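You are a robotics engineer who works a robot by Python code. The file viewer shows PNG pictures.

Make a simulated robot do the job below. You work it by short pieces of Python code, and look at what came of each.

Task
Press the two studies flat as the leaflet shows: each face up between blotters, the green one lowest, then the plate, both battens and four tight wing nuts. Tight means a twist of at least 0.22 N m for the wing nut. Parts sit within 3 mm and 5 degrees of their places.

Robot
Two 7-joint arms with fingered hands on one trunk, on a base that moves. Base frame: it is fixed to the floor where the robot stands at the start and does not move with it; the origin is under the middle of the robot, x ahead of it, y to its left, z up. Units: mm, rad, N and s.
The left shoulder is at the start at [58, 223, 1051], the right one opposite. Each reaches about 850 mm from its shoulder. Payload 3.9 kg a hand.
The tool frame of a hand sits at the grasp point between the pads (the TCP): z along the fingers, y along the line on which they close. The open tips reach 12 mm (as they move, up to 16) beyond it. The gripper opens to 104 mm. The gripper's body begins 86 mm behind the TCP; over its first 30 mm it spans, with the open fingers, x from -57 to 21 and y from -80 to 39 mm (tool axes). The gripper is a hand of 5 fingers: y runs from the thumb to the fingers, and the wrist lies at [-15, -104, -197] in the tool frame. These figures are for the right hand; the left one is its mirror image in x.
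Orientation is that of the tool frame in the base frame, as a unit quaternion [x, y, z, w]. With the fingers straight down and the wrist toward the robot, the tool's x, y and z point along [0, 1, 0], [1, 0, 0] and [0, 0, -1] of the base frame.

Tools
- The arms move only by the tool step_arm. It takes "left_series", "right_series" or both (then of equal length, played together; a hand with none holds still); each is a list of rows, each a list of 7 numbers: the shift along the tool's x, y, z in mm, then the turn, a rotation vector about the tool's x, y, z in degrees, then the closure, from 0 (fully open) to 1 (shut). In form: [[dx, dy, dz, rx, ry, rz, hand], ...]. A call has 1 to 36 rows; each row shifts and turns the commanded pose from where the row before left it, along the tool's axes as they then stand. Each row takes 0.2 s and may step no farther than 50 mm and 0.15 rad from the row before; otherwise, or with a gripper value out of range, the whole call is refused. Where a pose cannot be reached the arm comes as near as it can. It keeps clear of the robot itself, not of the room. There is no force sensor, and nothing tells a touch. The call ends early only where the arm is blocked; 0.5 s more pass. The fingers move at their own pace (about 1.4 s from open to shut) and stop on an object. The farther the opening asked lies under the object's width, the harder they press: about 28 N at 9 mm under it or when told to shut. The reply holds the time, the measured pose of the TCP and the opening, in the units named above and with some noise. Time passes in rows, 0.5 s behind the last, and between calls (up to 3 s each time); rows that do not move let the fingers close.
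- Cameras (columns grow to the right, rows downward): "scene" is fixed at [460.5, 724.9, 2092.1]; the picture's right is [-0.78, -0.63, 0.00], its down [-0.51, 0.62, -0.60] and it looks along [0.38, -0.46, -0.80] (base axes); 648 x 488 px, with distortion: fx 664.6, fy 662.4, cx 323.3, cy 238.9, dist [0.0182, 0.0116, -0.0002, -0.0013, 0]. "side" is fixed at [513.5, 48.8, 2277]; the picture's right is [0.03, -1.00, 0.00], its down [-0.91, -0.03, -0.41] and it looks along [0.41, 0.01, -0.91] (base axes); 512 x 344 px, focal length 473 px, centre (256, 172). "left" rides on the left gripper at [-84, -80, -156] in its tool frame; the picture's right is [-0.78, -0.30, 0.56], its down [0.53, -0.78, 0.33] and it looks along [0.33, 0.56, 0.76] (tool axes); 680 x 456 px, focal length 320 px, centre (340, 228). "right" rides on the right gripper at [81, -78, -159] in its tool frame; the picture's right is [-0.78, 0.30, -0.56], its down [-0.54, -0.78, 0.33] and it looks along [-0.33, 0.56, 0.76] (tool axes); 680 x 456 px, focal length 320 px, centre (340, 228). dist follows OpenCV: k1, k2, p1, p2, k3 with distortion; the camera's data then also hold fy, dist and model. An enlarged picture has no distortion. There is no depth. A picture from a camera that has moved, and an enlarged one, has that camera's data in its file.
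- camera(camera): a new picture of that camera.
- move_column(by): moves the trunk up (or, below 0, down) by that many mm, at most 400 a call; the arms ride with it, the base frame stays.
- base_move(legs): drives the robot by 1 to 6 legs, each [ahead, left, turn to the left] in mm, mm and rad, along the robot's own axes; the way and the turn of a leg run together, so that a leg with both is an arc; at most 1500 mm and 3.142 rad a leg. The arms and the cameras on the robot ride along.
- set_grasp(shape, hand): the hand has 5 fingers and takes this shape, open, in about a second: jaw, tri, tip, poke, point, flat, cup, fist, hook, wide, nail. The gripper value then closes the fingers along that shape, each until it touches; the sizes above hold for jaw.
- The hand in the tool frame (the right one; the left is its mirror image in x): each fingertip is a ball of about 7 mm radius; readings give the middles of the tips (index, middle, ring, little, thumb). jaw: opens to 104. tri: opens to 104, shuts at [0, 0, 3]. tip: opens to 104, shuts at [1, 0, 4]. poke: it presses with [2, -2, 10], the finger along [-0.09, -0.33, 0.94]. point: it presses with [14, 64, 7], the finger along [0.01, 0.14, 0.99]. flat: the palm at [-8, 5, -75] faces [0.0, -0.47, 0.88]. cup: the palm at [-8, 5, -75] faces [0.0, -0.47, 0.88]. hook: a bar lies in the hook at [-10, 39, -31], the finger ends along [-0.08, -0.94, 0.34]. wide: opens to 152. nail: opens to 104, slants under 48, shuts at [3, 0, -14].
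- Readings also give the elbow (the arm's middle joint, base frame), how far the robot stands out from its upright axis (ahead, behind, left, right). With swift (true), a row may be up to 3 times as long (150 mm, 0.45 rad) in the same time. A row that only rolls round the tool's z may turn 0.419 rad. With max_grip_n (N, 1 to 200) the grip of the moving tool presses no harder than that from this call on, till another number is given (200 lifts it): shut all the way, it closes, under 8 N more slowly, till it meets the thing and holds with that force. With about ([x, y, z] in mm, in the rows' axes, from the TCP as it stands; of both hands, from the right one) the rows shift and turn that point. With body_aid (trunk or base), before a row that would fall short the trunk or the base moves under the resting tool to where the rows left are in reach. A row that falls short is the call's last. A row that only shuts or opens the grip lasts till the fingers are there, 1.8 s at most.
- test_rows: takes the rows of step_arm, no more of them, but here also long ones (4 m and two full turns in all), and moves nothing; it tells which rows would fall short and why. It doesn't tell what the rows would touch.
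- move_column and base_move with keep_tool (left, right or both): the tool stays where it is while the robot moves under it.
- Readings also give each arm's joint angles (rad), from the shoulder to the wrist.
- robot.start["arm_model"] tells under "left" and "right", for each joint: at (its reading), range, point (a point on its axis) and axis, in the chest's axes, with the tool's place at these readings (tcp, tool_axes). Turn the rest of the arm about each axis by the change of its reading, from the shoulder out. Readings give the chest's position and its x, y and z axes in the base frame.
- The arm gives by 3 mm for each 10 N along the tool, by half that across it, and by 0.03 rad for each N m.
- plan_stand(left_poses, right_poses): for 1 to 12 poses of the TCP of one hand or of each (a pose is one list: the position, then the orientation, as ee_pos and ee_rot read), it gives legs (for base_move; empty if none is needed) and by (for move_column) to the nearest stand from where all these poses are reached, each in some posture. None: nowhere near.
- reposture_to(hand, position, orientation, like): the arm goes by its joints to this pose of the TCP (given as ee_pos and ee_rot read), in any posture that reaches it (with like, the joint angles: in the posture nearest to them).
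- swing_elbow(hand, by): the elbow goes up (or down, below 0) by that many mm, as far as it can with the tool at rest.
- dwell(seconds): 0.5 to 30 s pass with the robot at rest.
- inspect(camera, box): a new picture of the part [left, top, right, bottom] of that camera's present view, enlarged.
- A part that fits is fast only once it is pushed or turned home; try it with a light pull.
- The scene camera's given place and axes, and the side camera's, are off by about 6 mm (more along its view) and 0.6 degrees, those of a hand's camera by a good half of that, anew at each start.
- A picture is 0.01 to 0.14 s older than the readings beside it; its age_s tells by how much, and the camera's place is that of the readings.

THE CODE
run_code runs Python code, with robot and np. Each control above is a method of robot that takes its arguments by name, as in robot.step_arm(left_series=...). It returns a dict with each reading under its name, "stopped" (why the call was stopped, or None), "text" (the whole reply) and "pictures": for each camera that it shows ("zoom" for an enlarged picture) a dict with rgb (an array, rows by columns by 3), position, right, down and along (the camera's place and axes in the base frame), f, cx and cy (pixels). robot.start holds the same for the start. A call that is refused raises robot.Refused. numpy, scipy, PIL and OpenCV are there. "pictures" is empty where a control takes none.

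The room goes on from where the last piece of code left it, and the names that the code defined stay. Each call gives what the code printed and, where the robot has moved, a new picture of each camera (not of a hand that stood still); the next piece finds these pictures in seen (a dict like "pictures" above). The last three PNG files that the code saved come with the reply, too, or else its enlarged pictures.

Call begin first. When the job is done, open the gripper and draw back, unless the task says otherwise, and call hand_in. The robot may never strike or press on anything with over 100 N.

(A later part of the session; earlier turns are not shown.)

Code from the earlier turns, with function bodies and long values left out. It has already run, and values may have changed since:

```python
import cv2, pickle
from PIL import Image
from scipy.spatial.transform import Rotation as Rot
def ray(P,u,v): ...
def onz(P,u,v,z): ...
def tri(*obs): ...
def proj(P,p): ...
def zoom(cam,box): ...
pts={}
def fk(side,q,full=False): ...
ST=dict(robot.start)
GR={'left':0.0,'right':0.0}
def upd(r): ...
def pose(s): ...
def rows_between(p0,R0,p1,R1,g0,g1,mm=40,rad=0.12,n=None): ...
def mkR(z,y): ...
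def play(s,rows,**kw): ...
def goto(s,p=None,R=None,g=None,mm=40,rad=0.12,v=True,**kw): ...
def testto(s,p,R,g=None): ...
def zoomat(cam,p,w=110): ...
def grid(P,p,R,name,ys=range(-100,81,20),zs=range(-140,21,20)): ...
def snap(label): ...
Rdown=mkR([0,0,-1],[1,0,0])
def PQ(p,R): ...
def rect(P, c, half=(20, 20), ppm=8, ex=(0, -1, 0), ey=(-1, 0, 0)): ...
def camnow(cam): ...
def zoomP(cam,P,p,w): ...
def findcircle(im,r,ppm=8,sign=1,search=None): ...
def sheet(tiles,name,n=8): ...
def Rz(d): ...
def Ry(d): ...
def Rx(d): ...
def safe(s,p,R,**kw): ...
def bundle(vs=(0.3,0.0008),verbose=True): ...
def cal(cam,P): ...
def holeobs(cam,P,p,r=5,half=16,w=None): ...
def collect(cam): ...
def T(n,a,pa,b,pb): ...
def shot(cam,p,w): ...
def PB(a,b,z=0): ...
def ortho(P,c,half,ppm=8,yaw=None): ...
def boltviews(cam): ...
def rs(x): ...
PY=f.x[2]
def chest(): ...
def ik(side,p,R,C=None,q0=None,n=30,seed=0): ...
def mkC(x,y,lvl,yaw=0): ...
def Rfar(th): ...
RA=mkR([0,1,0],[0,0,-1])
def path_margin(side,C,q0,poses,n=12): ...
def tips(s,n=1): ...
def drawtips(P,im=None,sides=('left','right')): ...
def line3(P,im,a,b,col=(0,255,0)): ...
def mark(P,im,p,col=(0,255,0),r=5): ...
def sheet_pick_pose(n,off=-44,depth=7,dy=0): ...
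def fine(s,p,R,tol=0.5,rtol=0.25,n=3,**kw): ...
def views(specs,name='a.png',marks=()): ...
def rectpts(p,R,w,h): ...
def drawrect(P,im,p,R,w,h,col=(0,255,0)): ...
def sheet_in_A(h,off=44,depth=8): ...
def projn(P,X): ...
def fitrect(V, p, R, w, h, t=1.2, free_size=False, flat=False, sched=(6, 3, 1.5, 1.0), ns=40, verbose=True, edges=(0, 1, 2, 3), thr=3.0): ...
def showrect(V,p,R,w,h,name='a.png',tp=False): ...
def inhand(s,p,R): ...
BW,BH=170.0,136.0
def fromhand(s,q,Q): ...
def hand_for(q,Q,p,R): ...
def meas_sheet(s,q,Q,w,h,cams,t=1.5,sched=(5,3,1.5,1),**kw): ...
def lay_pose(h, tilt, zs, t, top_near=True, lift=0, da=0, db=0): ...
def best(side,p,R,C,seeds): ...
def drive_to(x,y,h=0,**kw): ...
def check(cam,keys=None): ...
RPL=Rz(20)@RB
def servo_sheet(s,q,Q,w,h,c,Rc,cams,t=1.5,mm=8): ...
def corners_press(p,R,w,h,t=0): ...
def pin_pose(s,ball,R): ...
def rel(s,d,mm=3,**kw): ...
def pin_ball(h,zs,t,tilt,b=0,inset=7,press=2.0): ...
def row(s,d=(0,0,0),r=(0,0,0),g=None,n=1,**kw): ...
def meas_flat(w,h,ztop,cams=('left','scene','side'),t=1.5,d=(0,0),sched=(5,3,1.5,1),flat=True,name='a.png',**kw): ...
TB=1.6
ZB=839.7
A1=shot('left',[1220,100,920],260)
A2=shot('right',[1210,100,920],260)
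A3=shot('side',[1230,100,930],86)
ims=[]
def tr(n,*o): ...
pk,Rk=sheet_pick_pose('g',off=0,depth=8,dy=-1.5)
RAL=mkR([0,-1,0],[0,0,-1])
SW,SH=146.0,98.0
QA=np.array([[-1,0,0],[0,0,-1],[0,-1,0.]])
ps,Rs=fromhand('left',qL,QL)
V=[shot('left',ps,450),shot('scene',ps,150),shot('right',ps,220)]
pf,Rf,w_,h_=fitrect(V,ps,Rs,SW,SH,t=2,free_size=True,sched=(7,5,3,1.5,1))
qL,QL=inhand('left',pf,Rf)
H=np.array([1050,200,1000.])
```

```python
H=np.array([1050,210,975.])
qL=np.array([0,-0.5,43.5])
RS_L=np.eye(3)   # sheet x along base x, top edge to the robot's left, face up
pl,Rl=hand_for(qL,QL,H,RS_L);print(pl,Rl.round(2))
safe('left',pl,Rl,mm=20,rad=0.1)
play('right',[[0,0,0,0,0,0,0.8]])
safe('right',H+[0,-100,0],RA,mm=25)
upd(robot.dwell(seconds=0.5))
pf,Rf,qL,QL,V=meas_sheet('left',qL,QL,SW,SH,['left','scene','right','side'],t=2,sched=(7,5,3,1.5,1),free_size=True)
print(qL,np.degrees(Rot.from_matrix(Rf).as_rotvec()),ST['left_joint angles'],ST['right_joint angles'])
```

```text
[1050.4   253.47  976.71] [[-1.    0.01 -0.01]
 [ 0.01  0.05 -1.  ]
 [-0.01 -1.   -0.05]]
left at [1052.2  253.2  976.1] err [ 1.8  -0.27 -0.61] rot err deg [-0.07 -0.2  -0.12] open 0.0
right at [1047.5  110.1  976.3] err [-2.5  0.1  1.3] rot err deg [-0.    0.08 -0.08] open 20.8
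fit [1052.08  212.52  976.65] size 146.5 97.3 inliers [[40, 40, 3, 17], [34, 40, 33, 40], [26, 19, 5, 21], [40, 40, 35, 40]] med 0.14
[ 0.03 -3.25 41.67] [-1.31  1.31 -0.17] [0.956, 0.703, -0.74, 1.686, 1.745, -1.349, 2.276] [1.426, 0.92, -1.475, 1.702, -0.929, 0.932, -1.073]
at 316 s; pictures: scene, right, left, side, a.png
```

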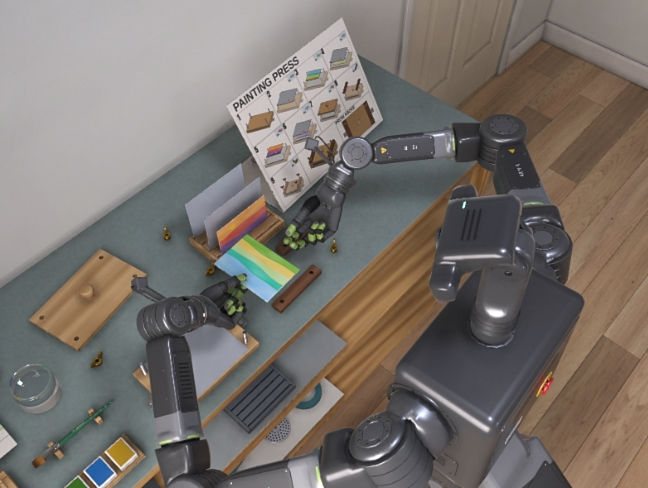

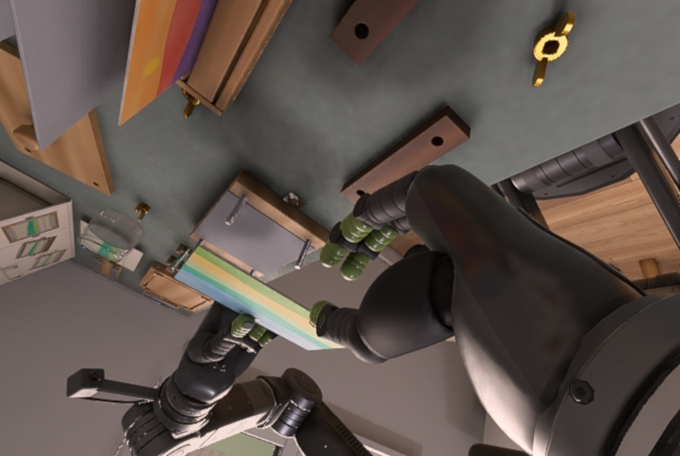

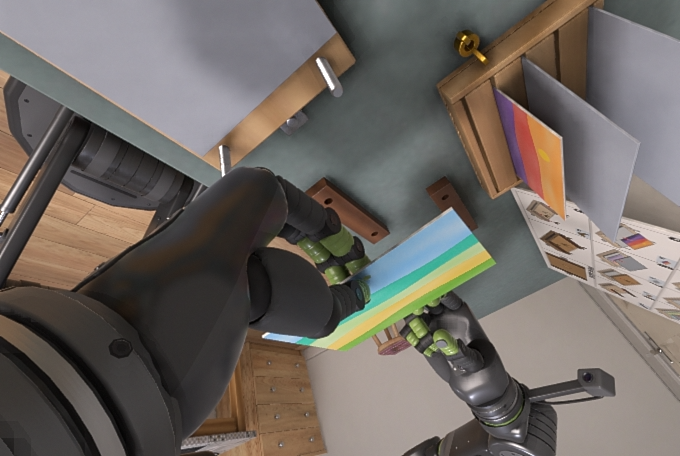

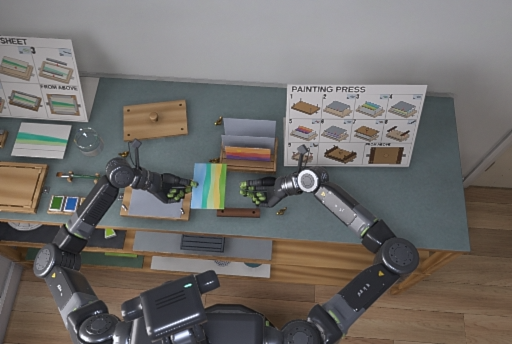

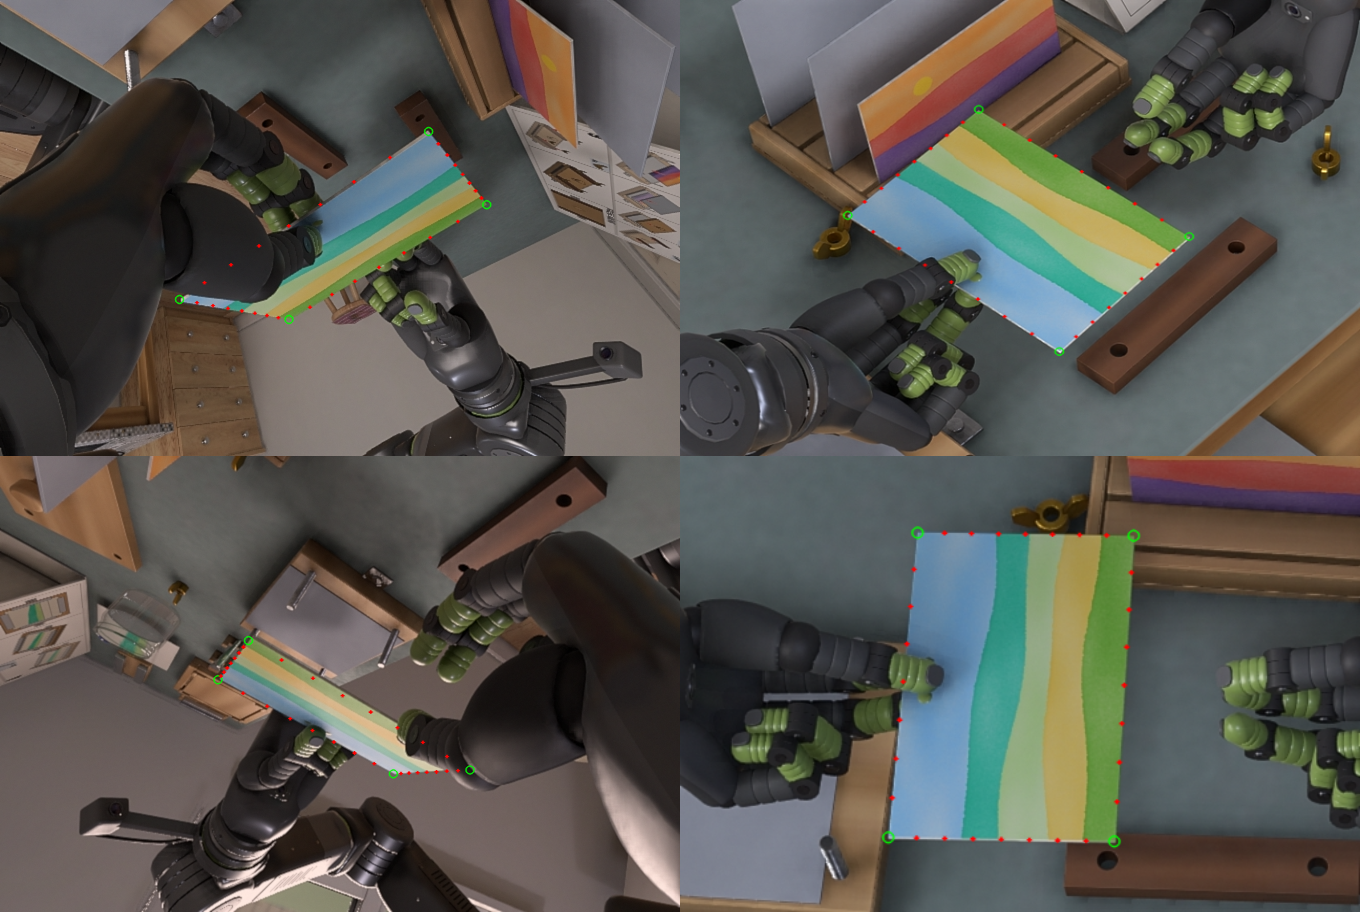

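```python
SW,SH,TS=146.3,97.2,2.0
QR0=Rx(3)@np.array([[1,0,0],[0,0,-1],[0,1,0.]])
def take_over(pf,Rf):
    qR=np.array([0,-3.0,44.5]);pr,Rr=hand_for(qR,QR0,pf,Rf);pr=pr+[0,0,-0.7]
    goto('right',pr-Rr[:,2]*25,Rr,mm=15);goto('right',pr,Rr,mm=7)
    return qR
qR=take_over(pf,Rf)
views([('right',pose('right')[0],200),('scene',pose('right')[0],108)],'b.png')
play('right',[[0,0,0,0,0,0,1.0]],max_grip_n=15)
upd(robot.dwell(seconds=0.5));print(ST['right_opening'],ST['right_fingertips'])
views([('right',pose('right')[0],200),('scene',pose('right')[0],108)],'c.png')
```

```text
right at [1053.3  142.6  976.9] err [ 1.4  -0.39 -1.28] rot err deg [-0.15 -0.1   0.06] open 20.8
right at [1051.4  167.8  977.2] err [-0.54 -0.12  0.9 ] rot err deg [-0.15 -0.02 -0.02] open 20.8
0.0 [[7.6, 6.7, 4.4], [-8.3, 7.3, 2.9], [-25.4, -7.0, -61.1], [-36.8, -7.1, -67.2], [-0.2, -3.7, 1.9]]
at 321 s; pictures: scene, right, side, b.png, c.png
```

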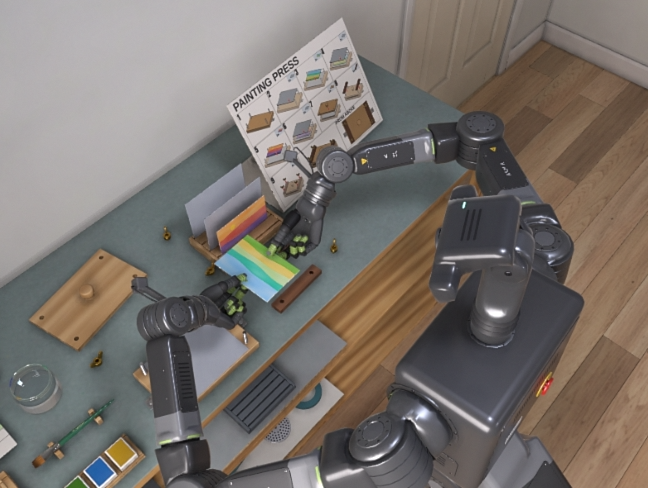

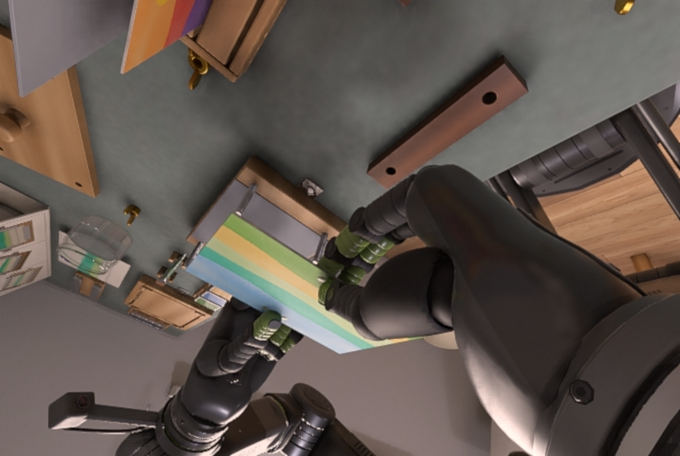

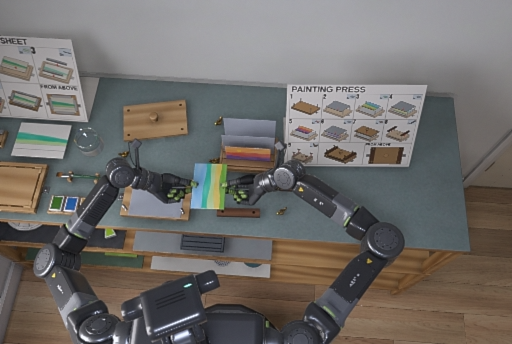

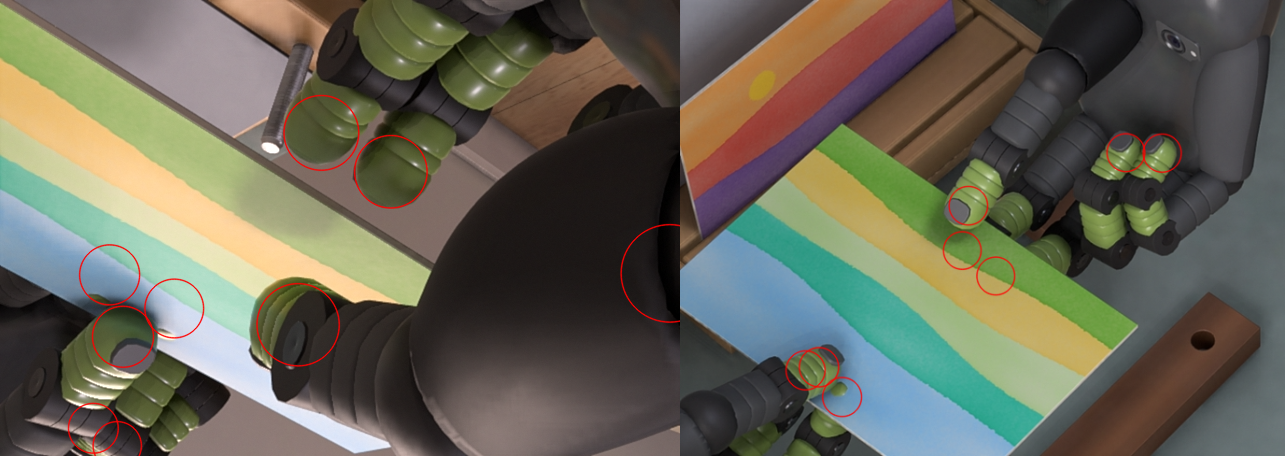

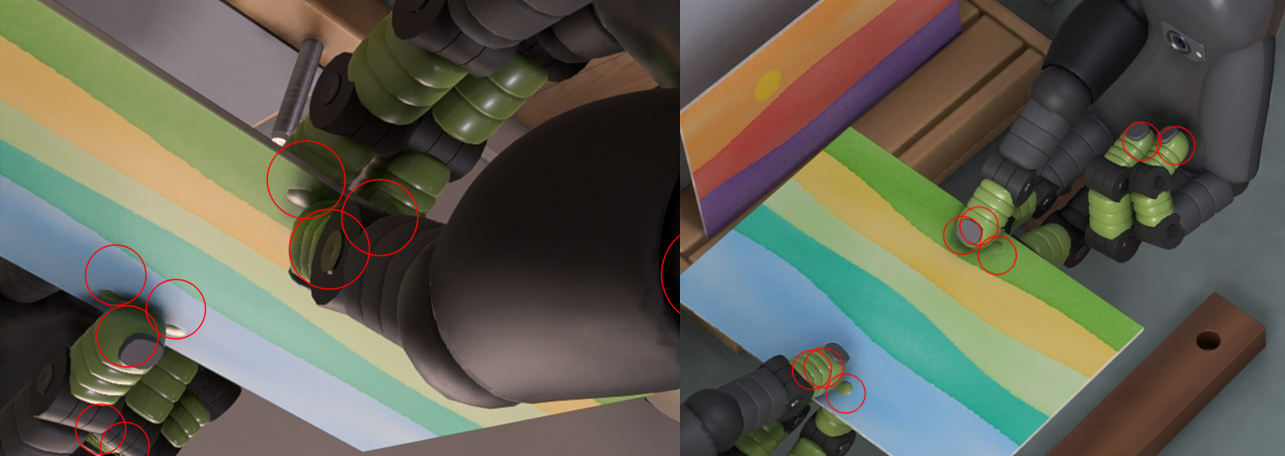

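```python
def left_off():
    row('left',g=0.8);row('left',[0,40,0],n=4);row('left',[0,60,50],n=3)
    safe('left',[1030,420,1090],Rdown,mm=30)
    safe('left',[1080,430,1090],RPL,mm=30)
    upd(robot.set_grasp(shape='poke',hand='left'));GR['left']=0
left_off()
pf,Rf,q,Q,V=meas_sheet('right',qR,QR0,SW,SH,['scene','right','side'],t=TS,sched=(7,5,3,1.5,1));print(q,Q.round(3))
row('right',[0,0,20],n=2)
drive_to(505,400)
ZS=ZB+TB
c,Rc=lay_pose(SH,22,ZS,TS,top_near=False,lift=70);pa,Ra=hand_for(q,Q,c,Rc)
print(pa,testto('right',pa,Ra))
```

```text
left at [1030.4  420.4 1089.6] err [ 0.4  0.4 -0.4] rot err deg [ 0.    0.16 -0.08] open 21.1
left at [1079.1  428.1 1090.2] err [-0.9 -1.9  0.2] rot err deg [-0.09 -0.13 -0.3 ] open 21.1
fit [1051.85  212.35  976.76] size 146.3 97.2 inliers [[38, 40, 40, 37], [21, 23, 40, 26], [36, 34, 40, 40]] med 0.13
[-0.79 -2.27 44.7 ] [[ 1.   -0.   -0.01]
 [-0.01 -0.06 -1.  ]
 [ 0.    1.   -0.06]]
robot [505.9, 399.7, 0.0] chest [496.0, 398.8, 1142.1]
[1028.09  396.34  948.32] every row is in reach
right fingertips at the last pose, as now bent (base frame): [[1029.0, 387.0, 940.0], [1029.0, 404.0, 940.0], [973.0, 424.0, 980.0], [968.0, 436.0, 983.0], [1033.0, 395.0, 950.0]]
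at 337 s; pictures: scene, right, left, side, a.png
```

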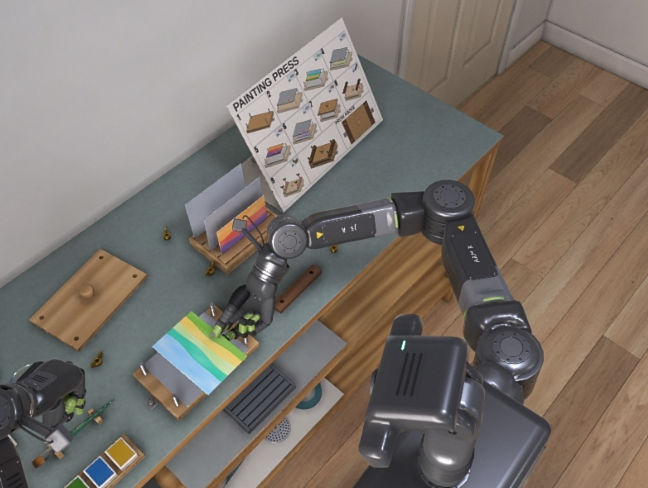

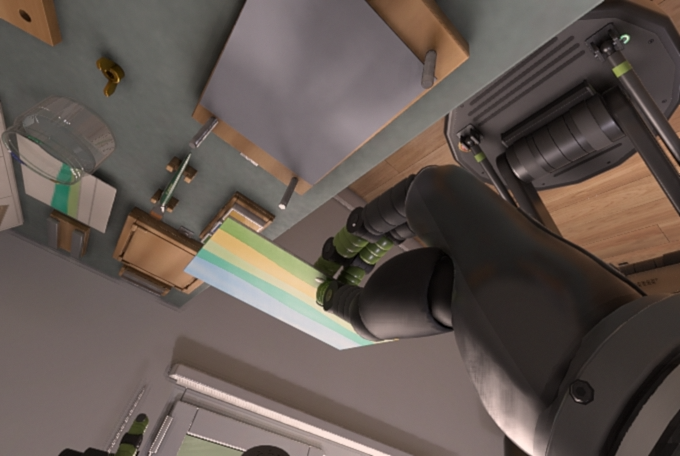

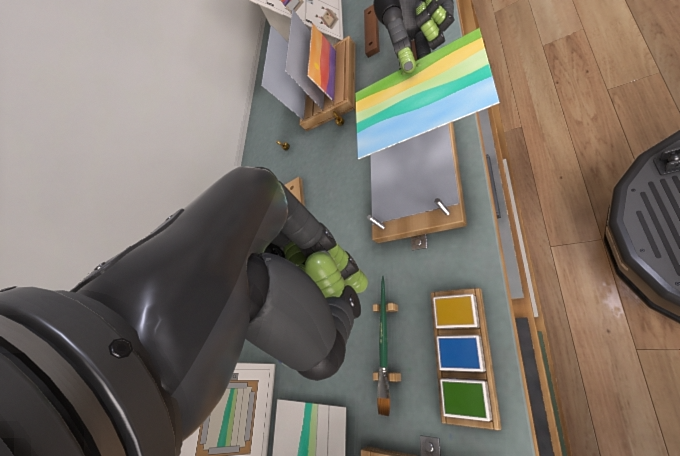

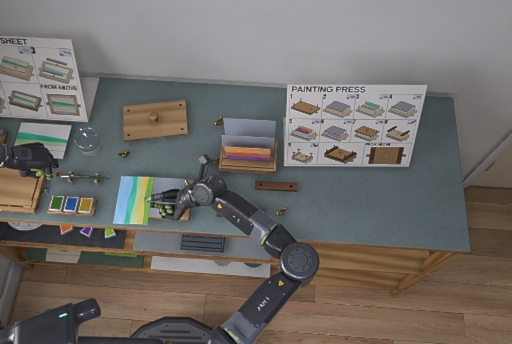

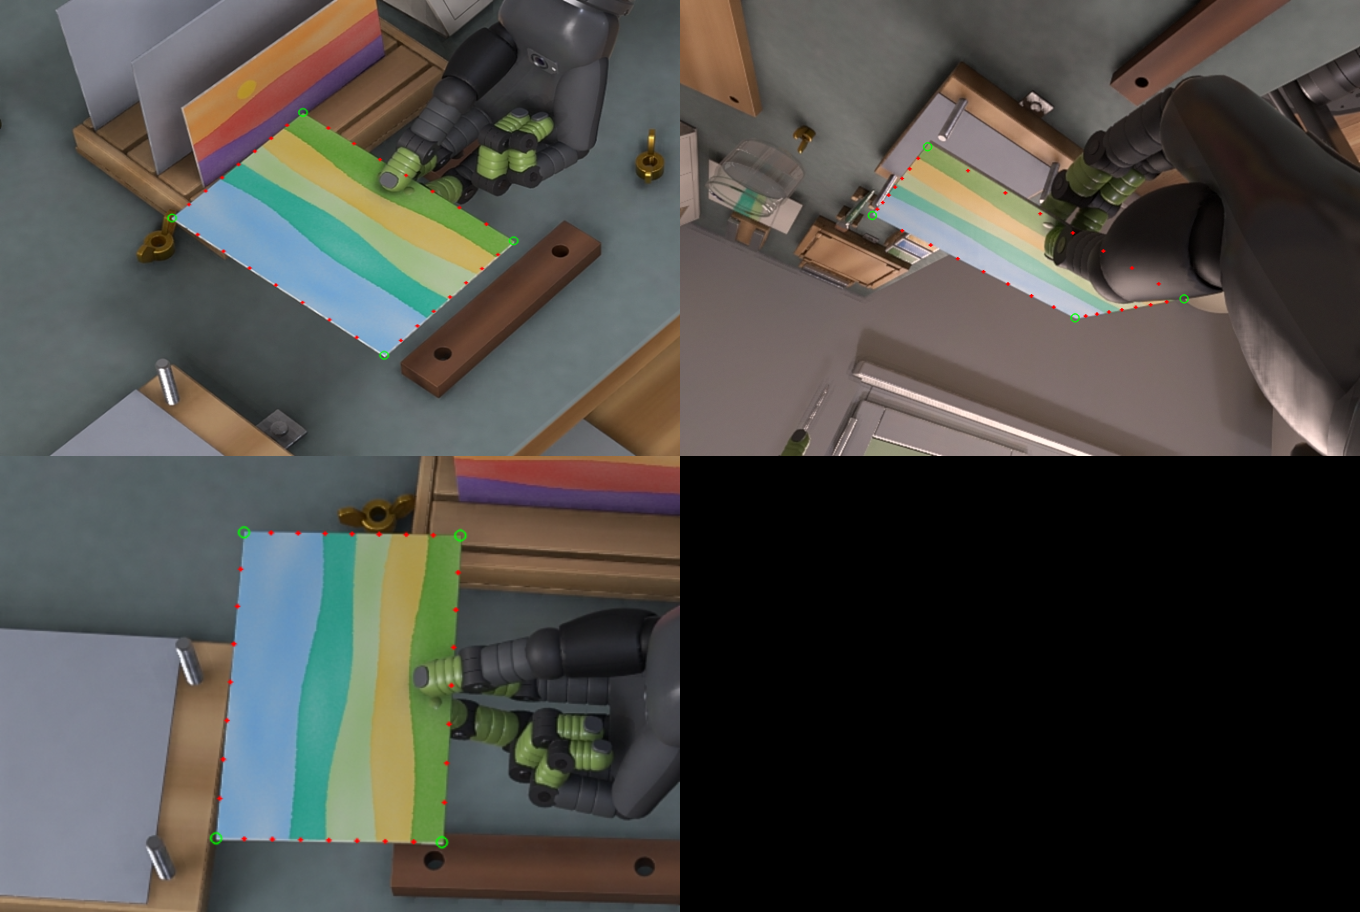

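```python
safe('right',pa+[0,0,25],Ra,mm=20,rad=0.1)
safe('left',PB(60,80,990),RPL,mm=30)
CAMS=['left','scene','side','right']
for lift in (50,15,3,3):
    c,Rc=lay_pose(SH,22,ZS,TS,top_near=False,lift=lift)
    pf,Rf,q,Q=servo_sheet('right',q,Q,SW,SH,c,Rc,CAMS,t=TS)
print(corners_press(pf,Rf,SW,SH,TS))
```

```text
right at [1028.3  397.7  972.5] err [ 0.21  1.36 -0.82] rot err deg [ 0.07  0.07 -0.02] open 0.0
left at [1127.9  473.2  990.9] err [-1.05  0.88  0.9 ] rot err deg [-0.15  0.21 -0.08] open 0.0
fit [1070.59  393.97  909.31] size 146.3 97.2 inliers [[30, 1, 1, 6], [28, 17, 40, 26], [35, 40, 40, 34], [19, 7, 40, 21]] med 0.16
  hand err [-1.09 -0.64 -0.72] sheet err (a,b,z) [ 1.15 -1.04 -2.05] rot [ 0.38  1.53 -0.07]
fit [1068.98  394.16  877.88] size 146.3 97.2 inliers [[28, 0, 0, 34], [33, 40, 40, 4], [29, 40, 40, 26], [18, 22, 40, 30]] med 0.16
  hand err [ 1.27 -0.08 -0.18] sheet err (a,b,z) [-0.47 -0.93  1.52] rot [-0.06 -0.9  -0.13]
fit [1069.62  396.3   864.25] size 146.3 97.2 inliers [[15, 0, 3, 32], [31, 40, 40, 7], [33, 40, 40, 31], [20, 0, 40, 18]] med 0.19
  hand err [ 0.75  0.32 -0.34] sheet err (a,b,z) [ 0.07  1.24 -0.11] rot [-0.48 -0.08  0.5 ]
fit [1069.28  395.22  862.86] size 146.3 97.2 inliers [[32, 0, 1, 5], [31, 21, 40, 35], [34, 40, 40, 20], [20, 40, 40, 14]] med 0.11
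  hand err [-0.61  0.61 -0.67] sheet err (a,b,z) [-0.22  0.14 -1.5 ] rot [-0.52  0.02 -0.06]
[[-41.65  73.49 878.57]
 [-41.81 -72.8  879.9 ]
 [ 48.3  -73.24 843.46]
 [ 48.46  73.06 842.12]]
at 350 s; pictures: scene, right, left, side, a.png
```

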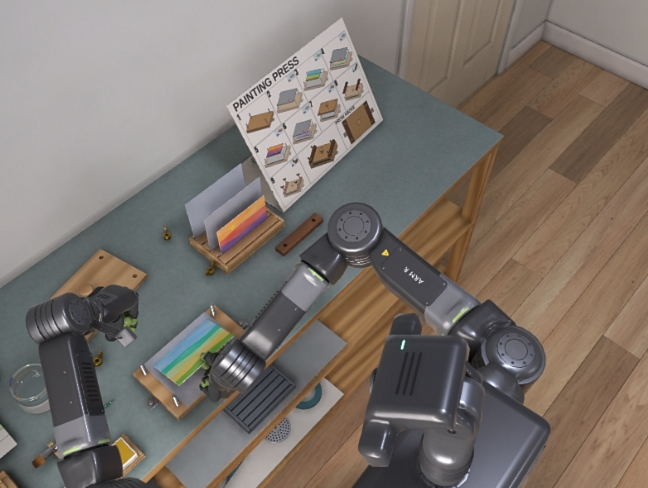

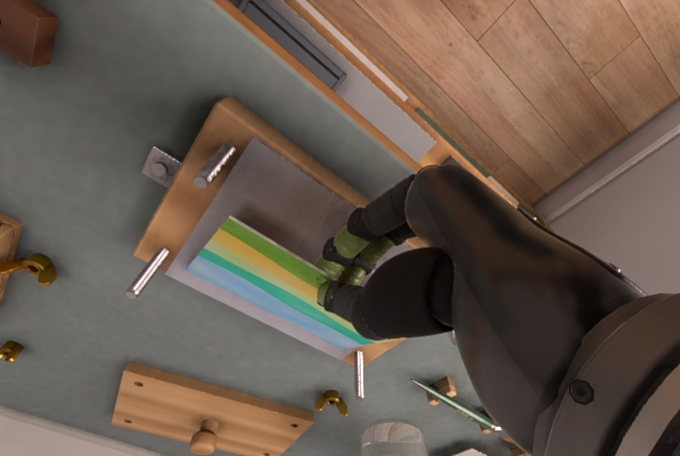

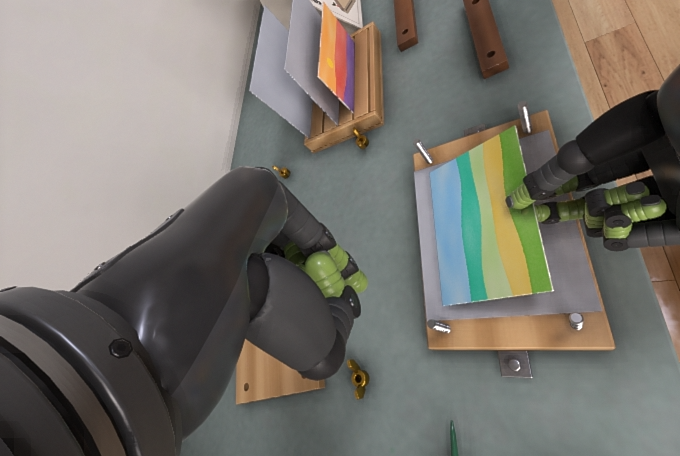

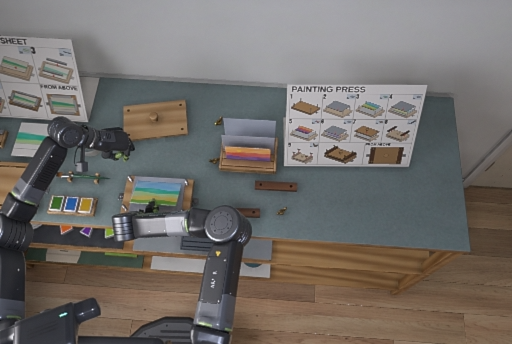

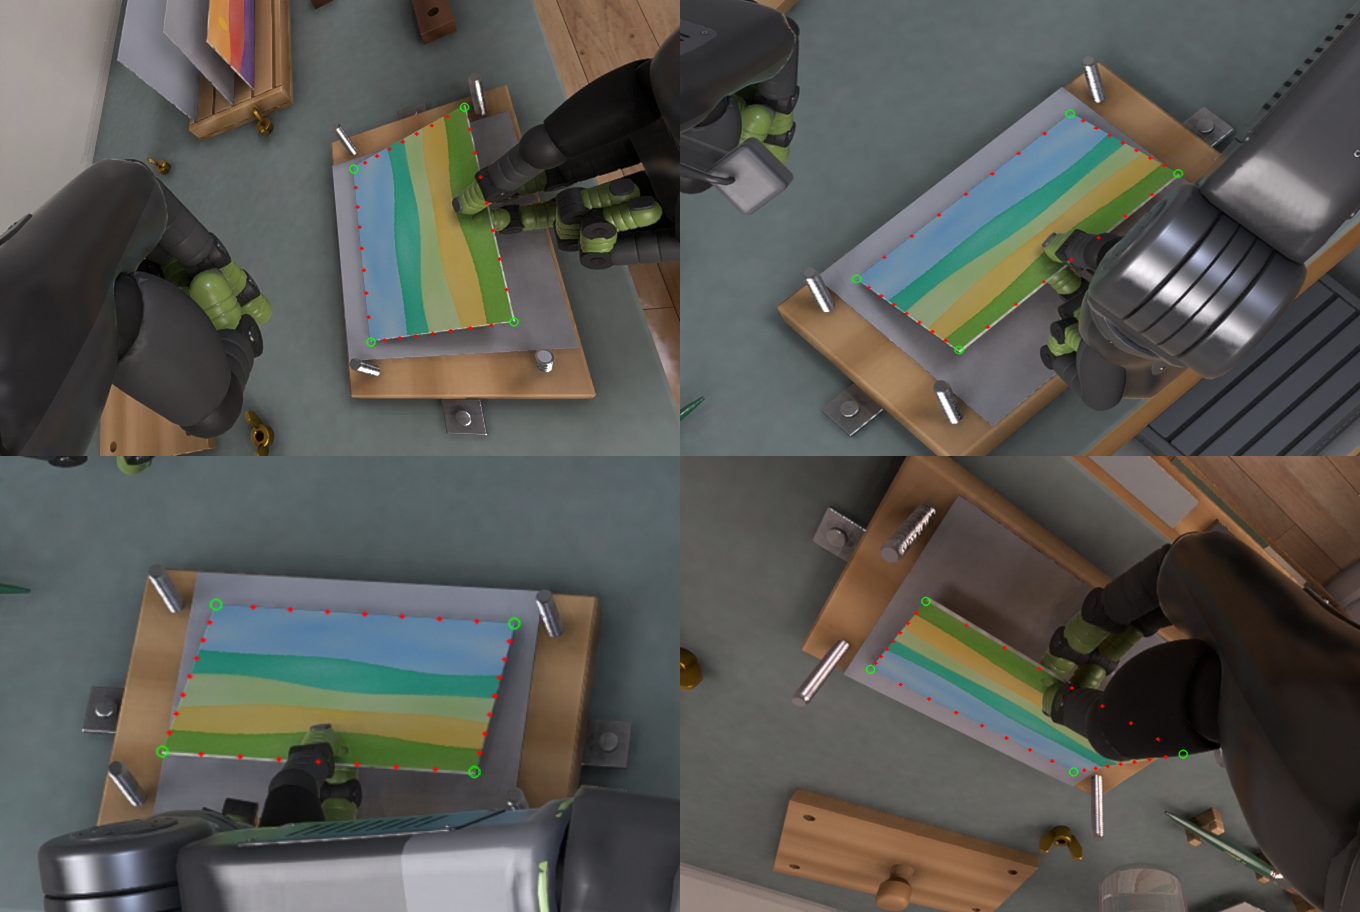

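```python
row('right',[0,0,-2.5],n=2)
def pin_it(h,zs,t,tilt,b=0,press=2.0):
    ball=pin_ball(h,zs,t,tilt,b=b,inset=8,press=-1.7);pp=pin_pose('left',ball,RPL)   # pp: pose at first touch
    goto('left',pp+[0,0,25],RPL,mm=20,v=False);goto('left',pp+[0,0,7],RPL,mm=8,v=False)
    upd(robot.dwell(seconds=0.5));p,_=pose('left');print('pin above',p-pp)
    return pp
pp=pin_it(SH,ZS,TS,22)
pf,Rf,q,Q,V=meas_sheet('right',q,Q,SW,SH,CAMS,t=TS,sched=(3,1.5,1));print(corners_press(pf,Rf,SW,SH,TS))
```

```text
pin above [-1.03  0.71  7.38]
fit [1069.66  394.89  860.84] size 146.3 97.2 inliers [[18, 40, 26, 35], [31, 28, 31, 36], [33, 38, 26, 19], [3, 40, 1, 12]] med 0.16
[[-41.35  73.15 876.41]
 [-41.45 -73.14 877.69]
 [ 48.79 -73.52 841.56]
 [ 48.88  72.77 840.28]]
at 354 s; pictures: scene, left, side, a.png
```

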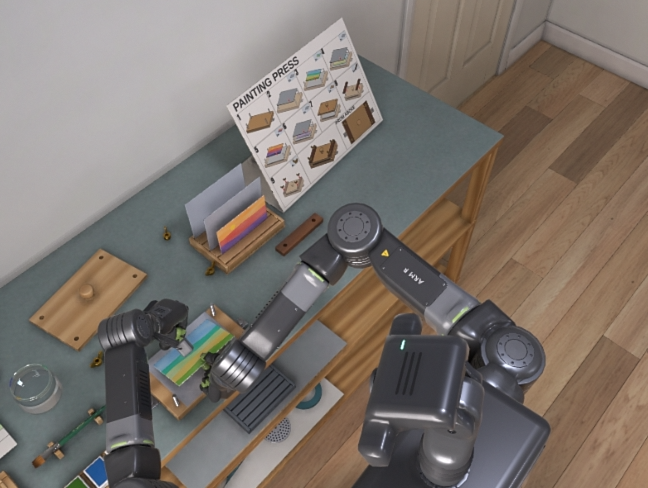

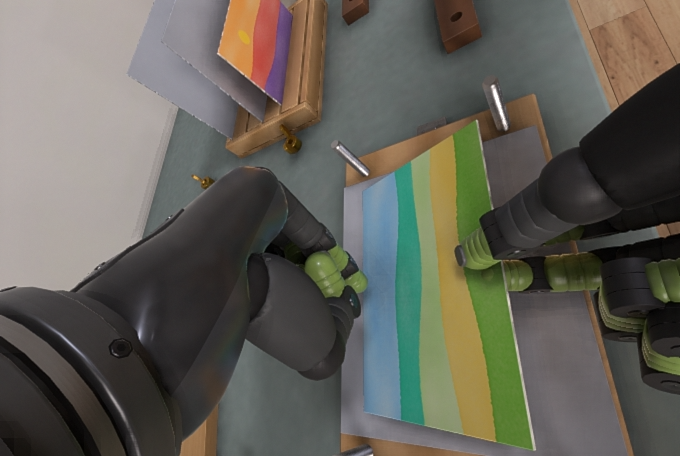

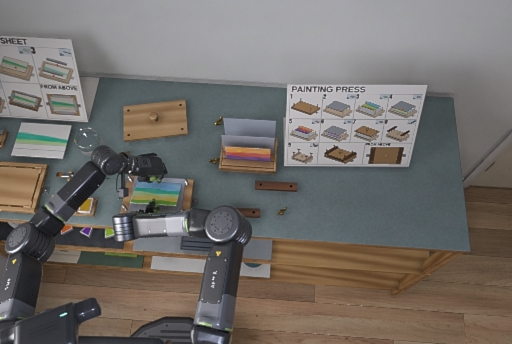

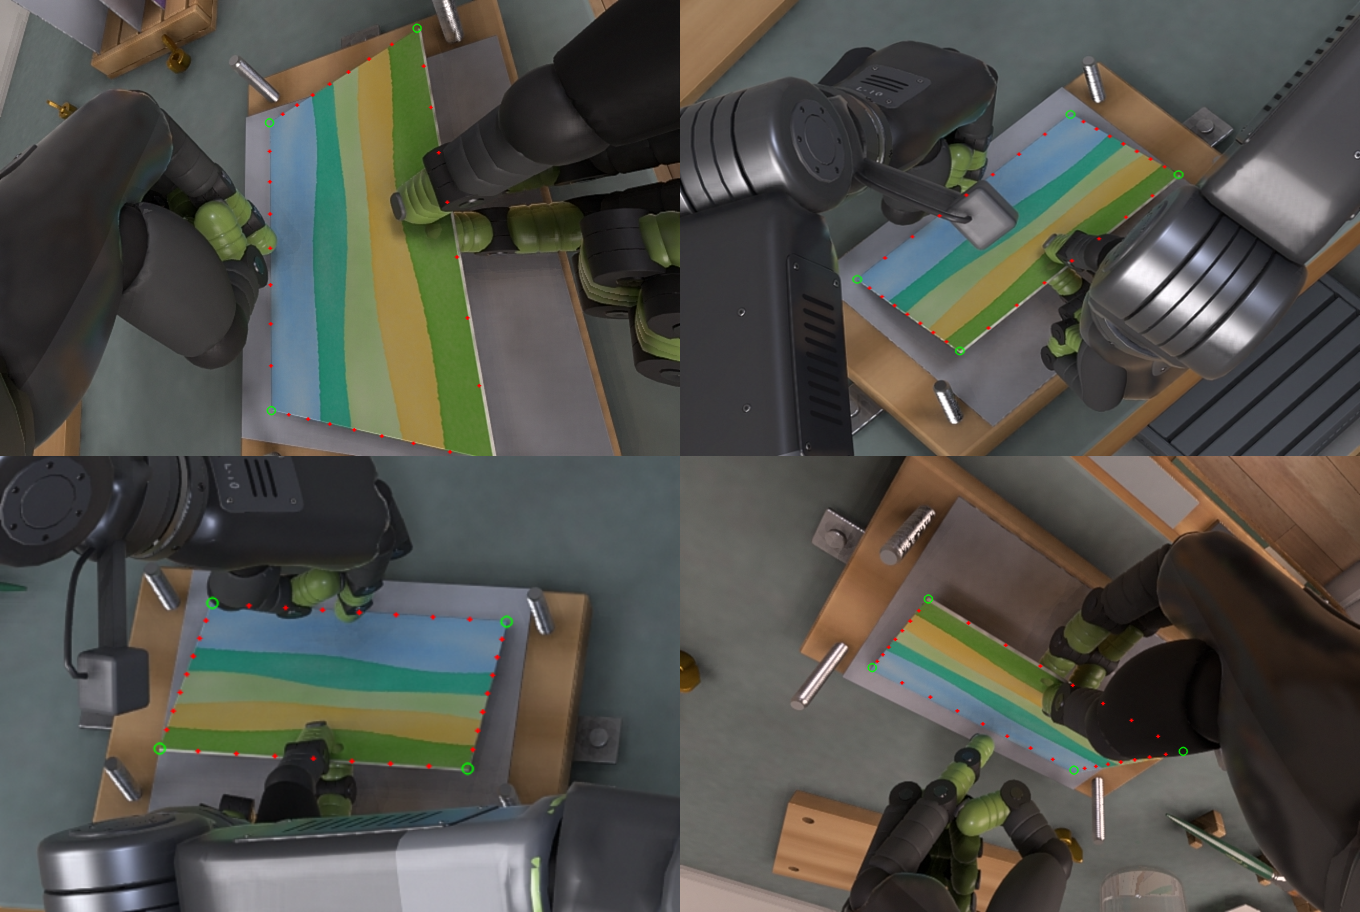

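```python
def pin_release(pp,press=2.3,back=(-22,0,-3)):
    p,_=pose('left');row('left',[0,0,pp[2]-press-p[2]],n=4);print('pin',pose('left')[0]-pp)
    row('right',g=0.925);print(ST['right_opening'])
    row('right',Rz(PY)@np.array(back,float),n=10)
    row('right',Rz(PY)@[-25,0,8],n=3)
    print('pin',pose('left')[0]-pp)
    row('left',[0,0,15],n=3)
pin_release(pp)
p_,R_,V=meas_flat(SW,SH,ZS+TS,cams=CAMS,t=TS)
_=meas_flat(BW,BH,ZS,cams=['left','scene','side'],t=TB,sched=(3,1.5,1),name='b.png')
```

```text
pin [ 1.07  1.11 -0.92]
6.5
pin [-0.43 -0.19 -1.82]
fit [1065.25  396.72  843.3 ] size 146.3 97.2 inliers [[0, 40, 39, 35], [35, 39, 7, 30], [28, 40, 8, 37], [29, 18, 11, 40]] med 0.20
offset (a,b,z) [ -0.02   1.46 843.3 ] rot [ 0.  0. -0.]
fit [1063.77  396.99  841.3 ] size 170.0 136.0 inliers [[4, 20, 1, 7], [26, 22, 22, 40], [19, 40, 27, 24]] med 0.19
offset (a,b,z) [ -1.52   1.66 841.3 ] rot [0.   0.   0.71]
at 361 s; pictures: scene, right, left, side, a.png, b.png
```

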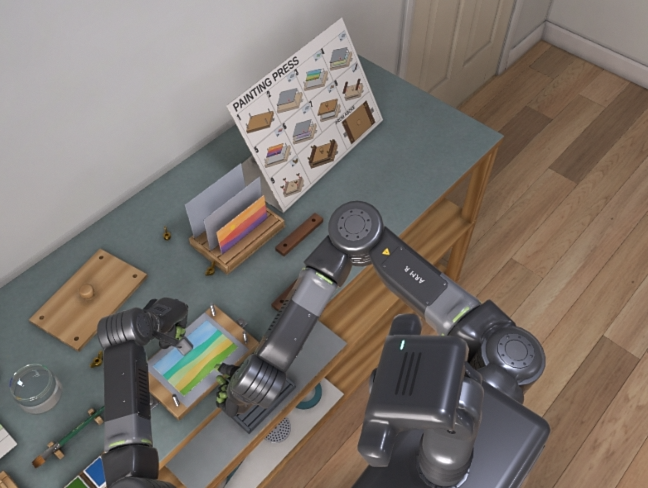

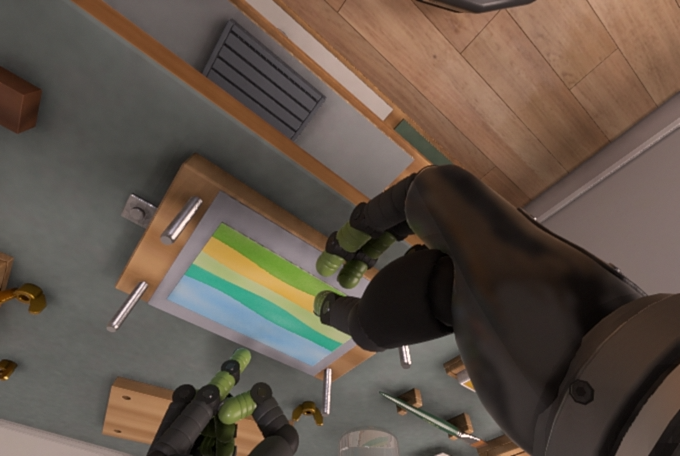

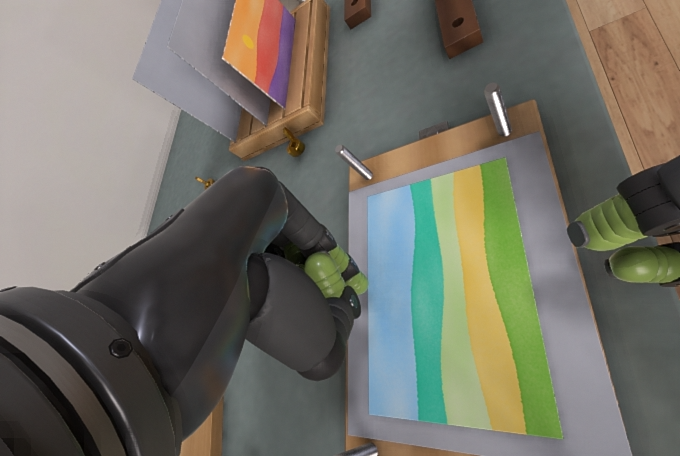

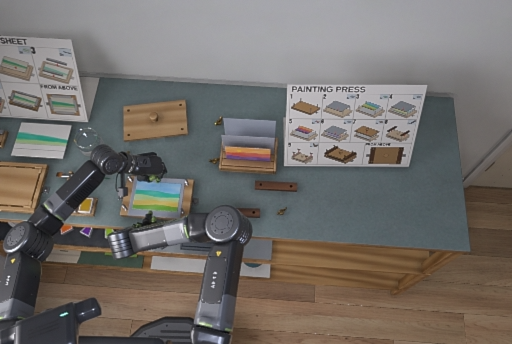

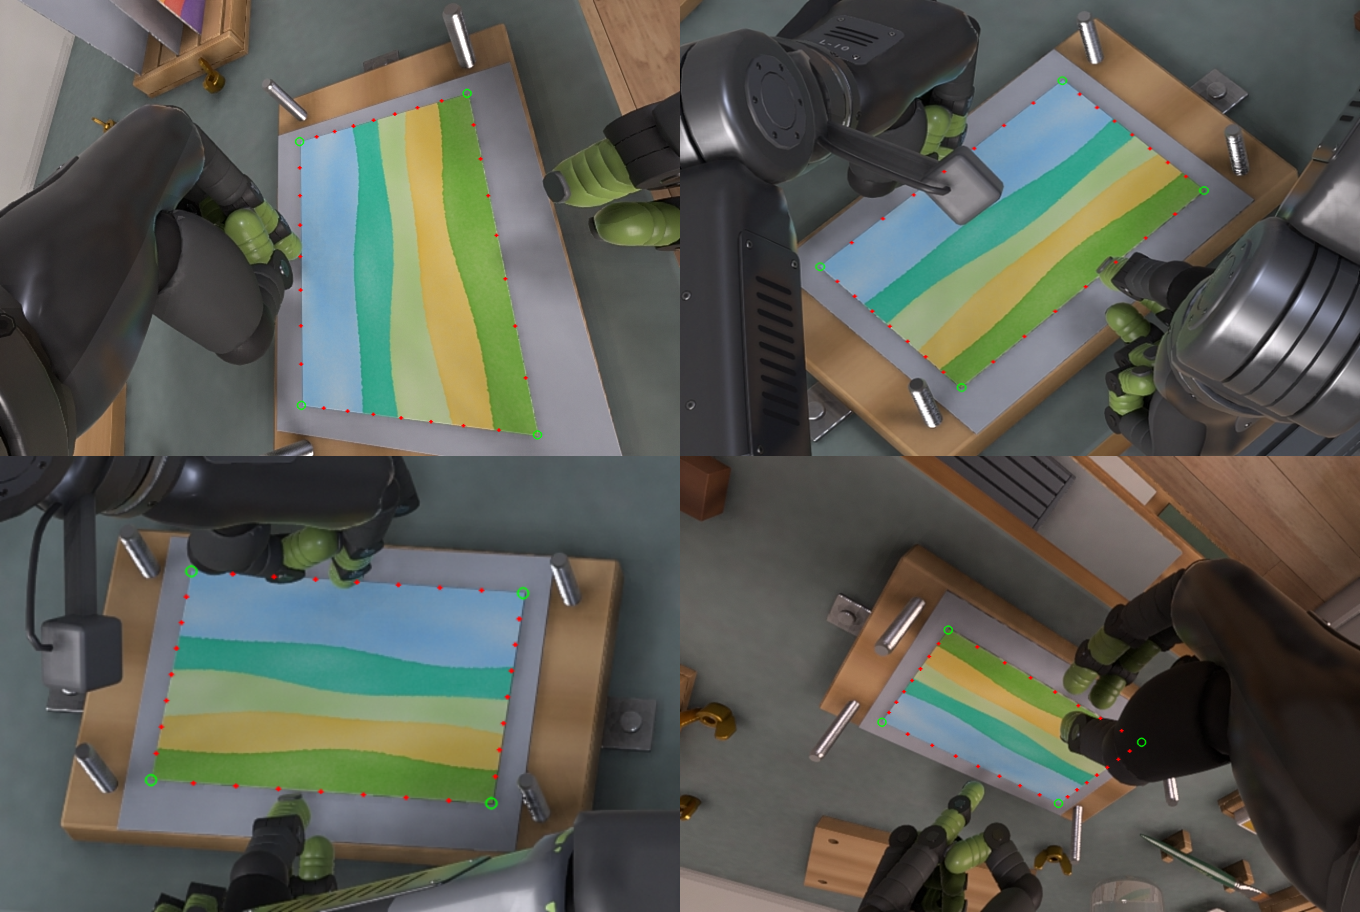

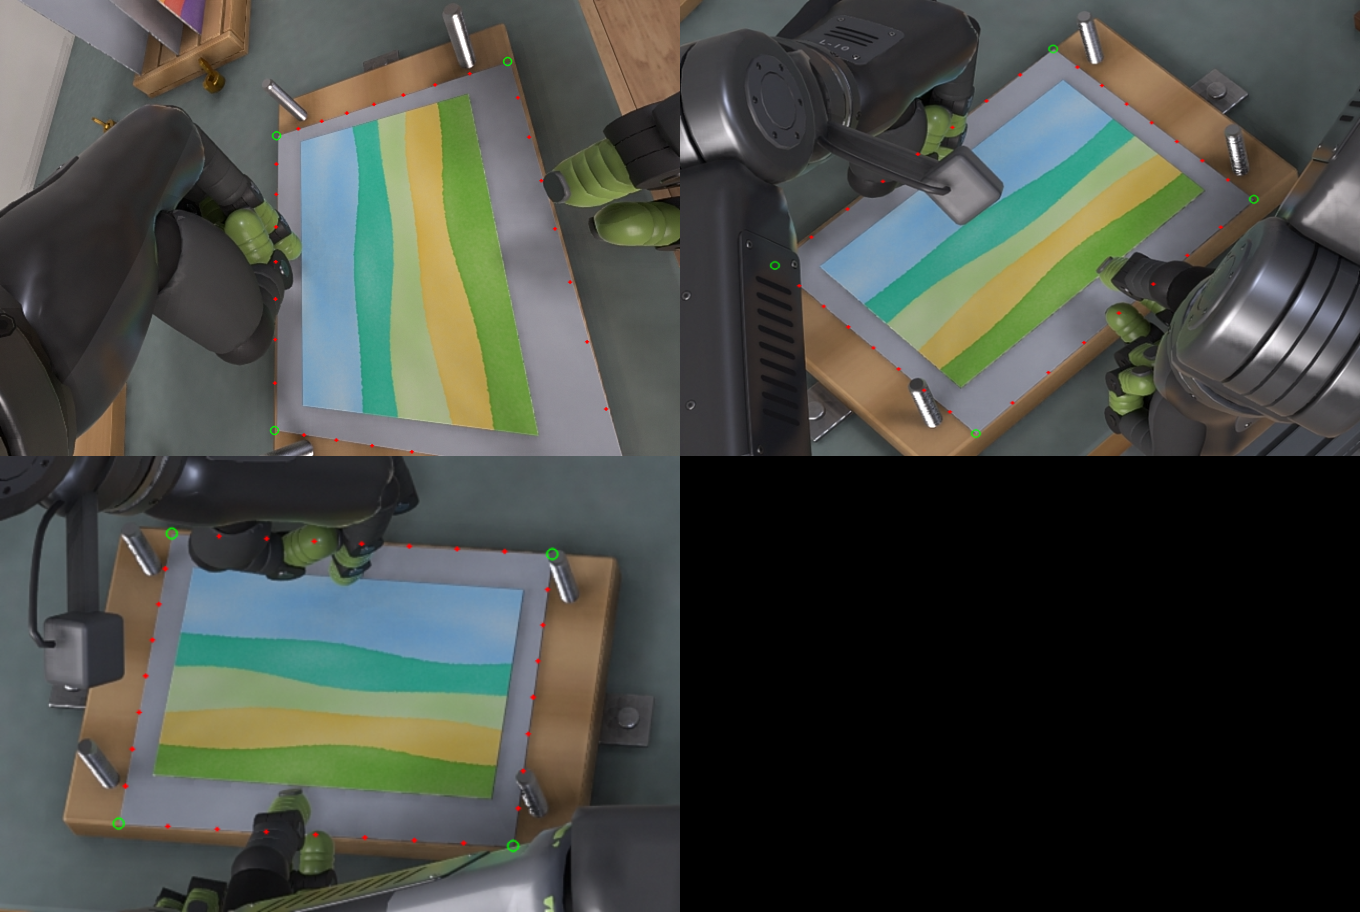

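```python
row('right',[0,0,70],n=4)
safe('right',[960,230,1010],RA,mm=30)
safe('left',PB(60,200,1020),RPL,mm=30)
upd(robot.dwell(seconds=0.5))
BV=[];tl=boltviews('scene')+boltviews('side')+boltviews('left')+boltviews('right')
tl=[t.copy() for t in tl]
for t in tl: cv2.circle(t,(128,128),48,(255,0,0),1,cv2.LINE_AA)
sheet(tl,'c.png',4)
for cams in (['scene'],['side'],['left'],['right'],['scene','side']):
    print(cams)
    _=meas_flat(SW,SH,ZS+TS,cams=cams,t=TS,d=(0,1.4),sched=(2.5,1.5,1),verbose=False)
    _=meas_flat(BW,BH,ZS,cams=cams,t=TB,d=(-1.4,1.4),sched=(2,1.5,1),name='b.png',verbose=False)
```

```text
right at [ 959.2  230.2 1011.1] err [-0.8  0.2  1.1] rot err deg [-0.57 -0.24 -0.4 ] open 6.9
left at [1135.9  592.4 1019.5] err [ 1.25  0.21 -0.5 ] rot err deg [-0.25  0.07 -0.08] open 0.0
['scene']
offset (a,b,z) [  0.17   1.18 843.3 ] rot [ 0.    0.   -0.13]
offset (a,b,z) [ -1.37   1.52 841.3 ] rot [0.   0.   0.57]
['side']
offset (a,b,z) [  0.3    1.41 843.3 ] rot [ 0.    0.   -0.07]
offset (a,b,z) [ -1.36   1.74 841.3 ] rot [0.   0.   0.68]
['left']
offset (a,b,z) [  0.02   0.98 843.3 ] rot [ 0.    0.   -0.04]
offset (a,b,z) [ -1.43   1.31 841.3 ] rot [0.   0.   0.07]
['right']
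offset (a,b,z) [  0.79   2.22 843.3 ] rot [0.   0.   0.24]
offset (a,b,z) [ -2.05   4.1  841.3 ] rot [0.   0.   0.15]
['scene', 'side']
offset (a,b,z) [  0.23   1.29 843.3 ] rot [ 0.   0.  -0.1]
offset (a,b,z) [ -1.37   1.62 841.3 ] rot [0.   0.   0.65]
at 369 s; pictures: scene, right, left, side, c.png, a.png, b.png
```

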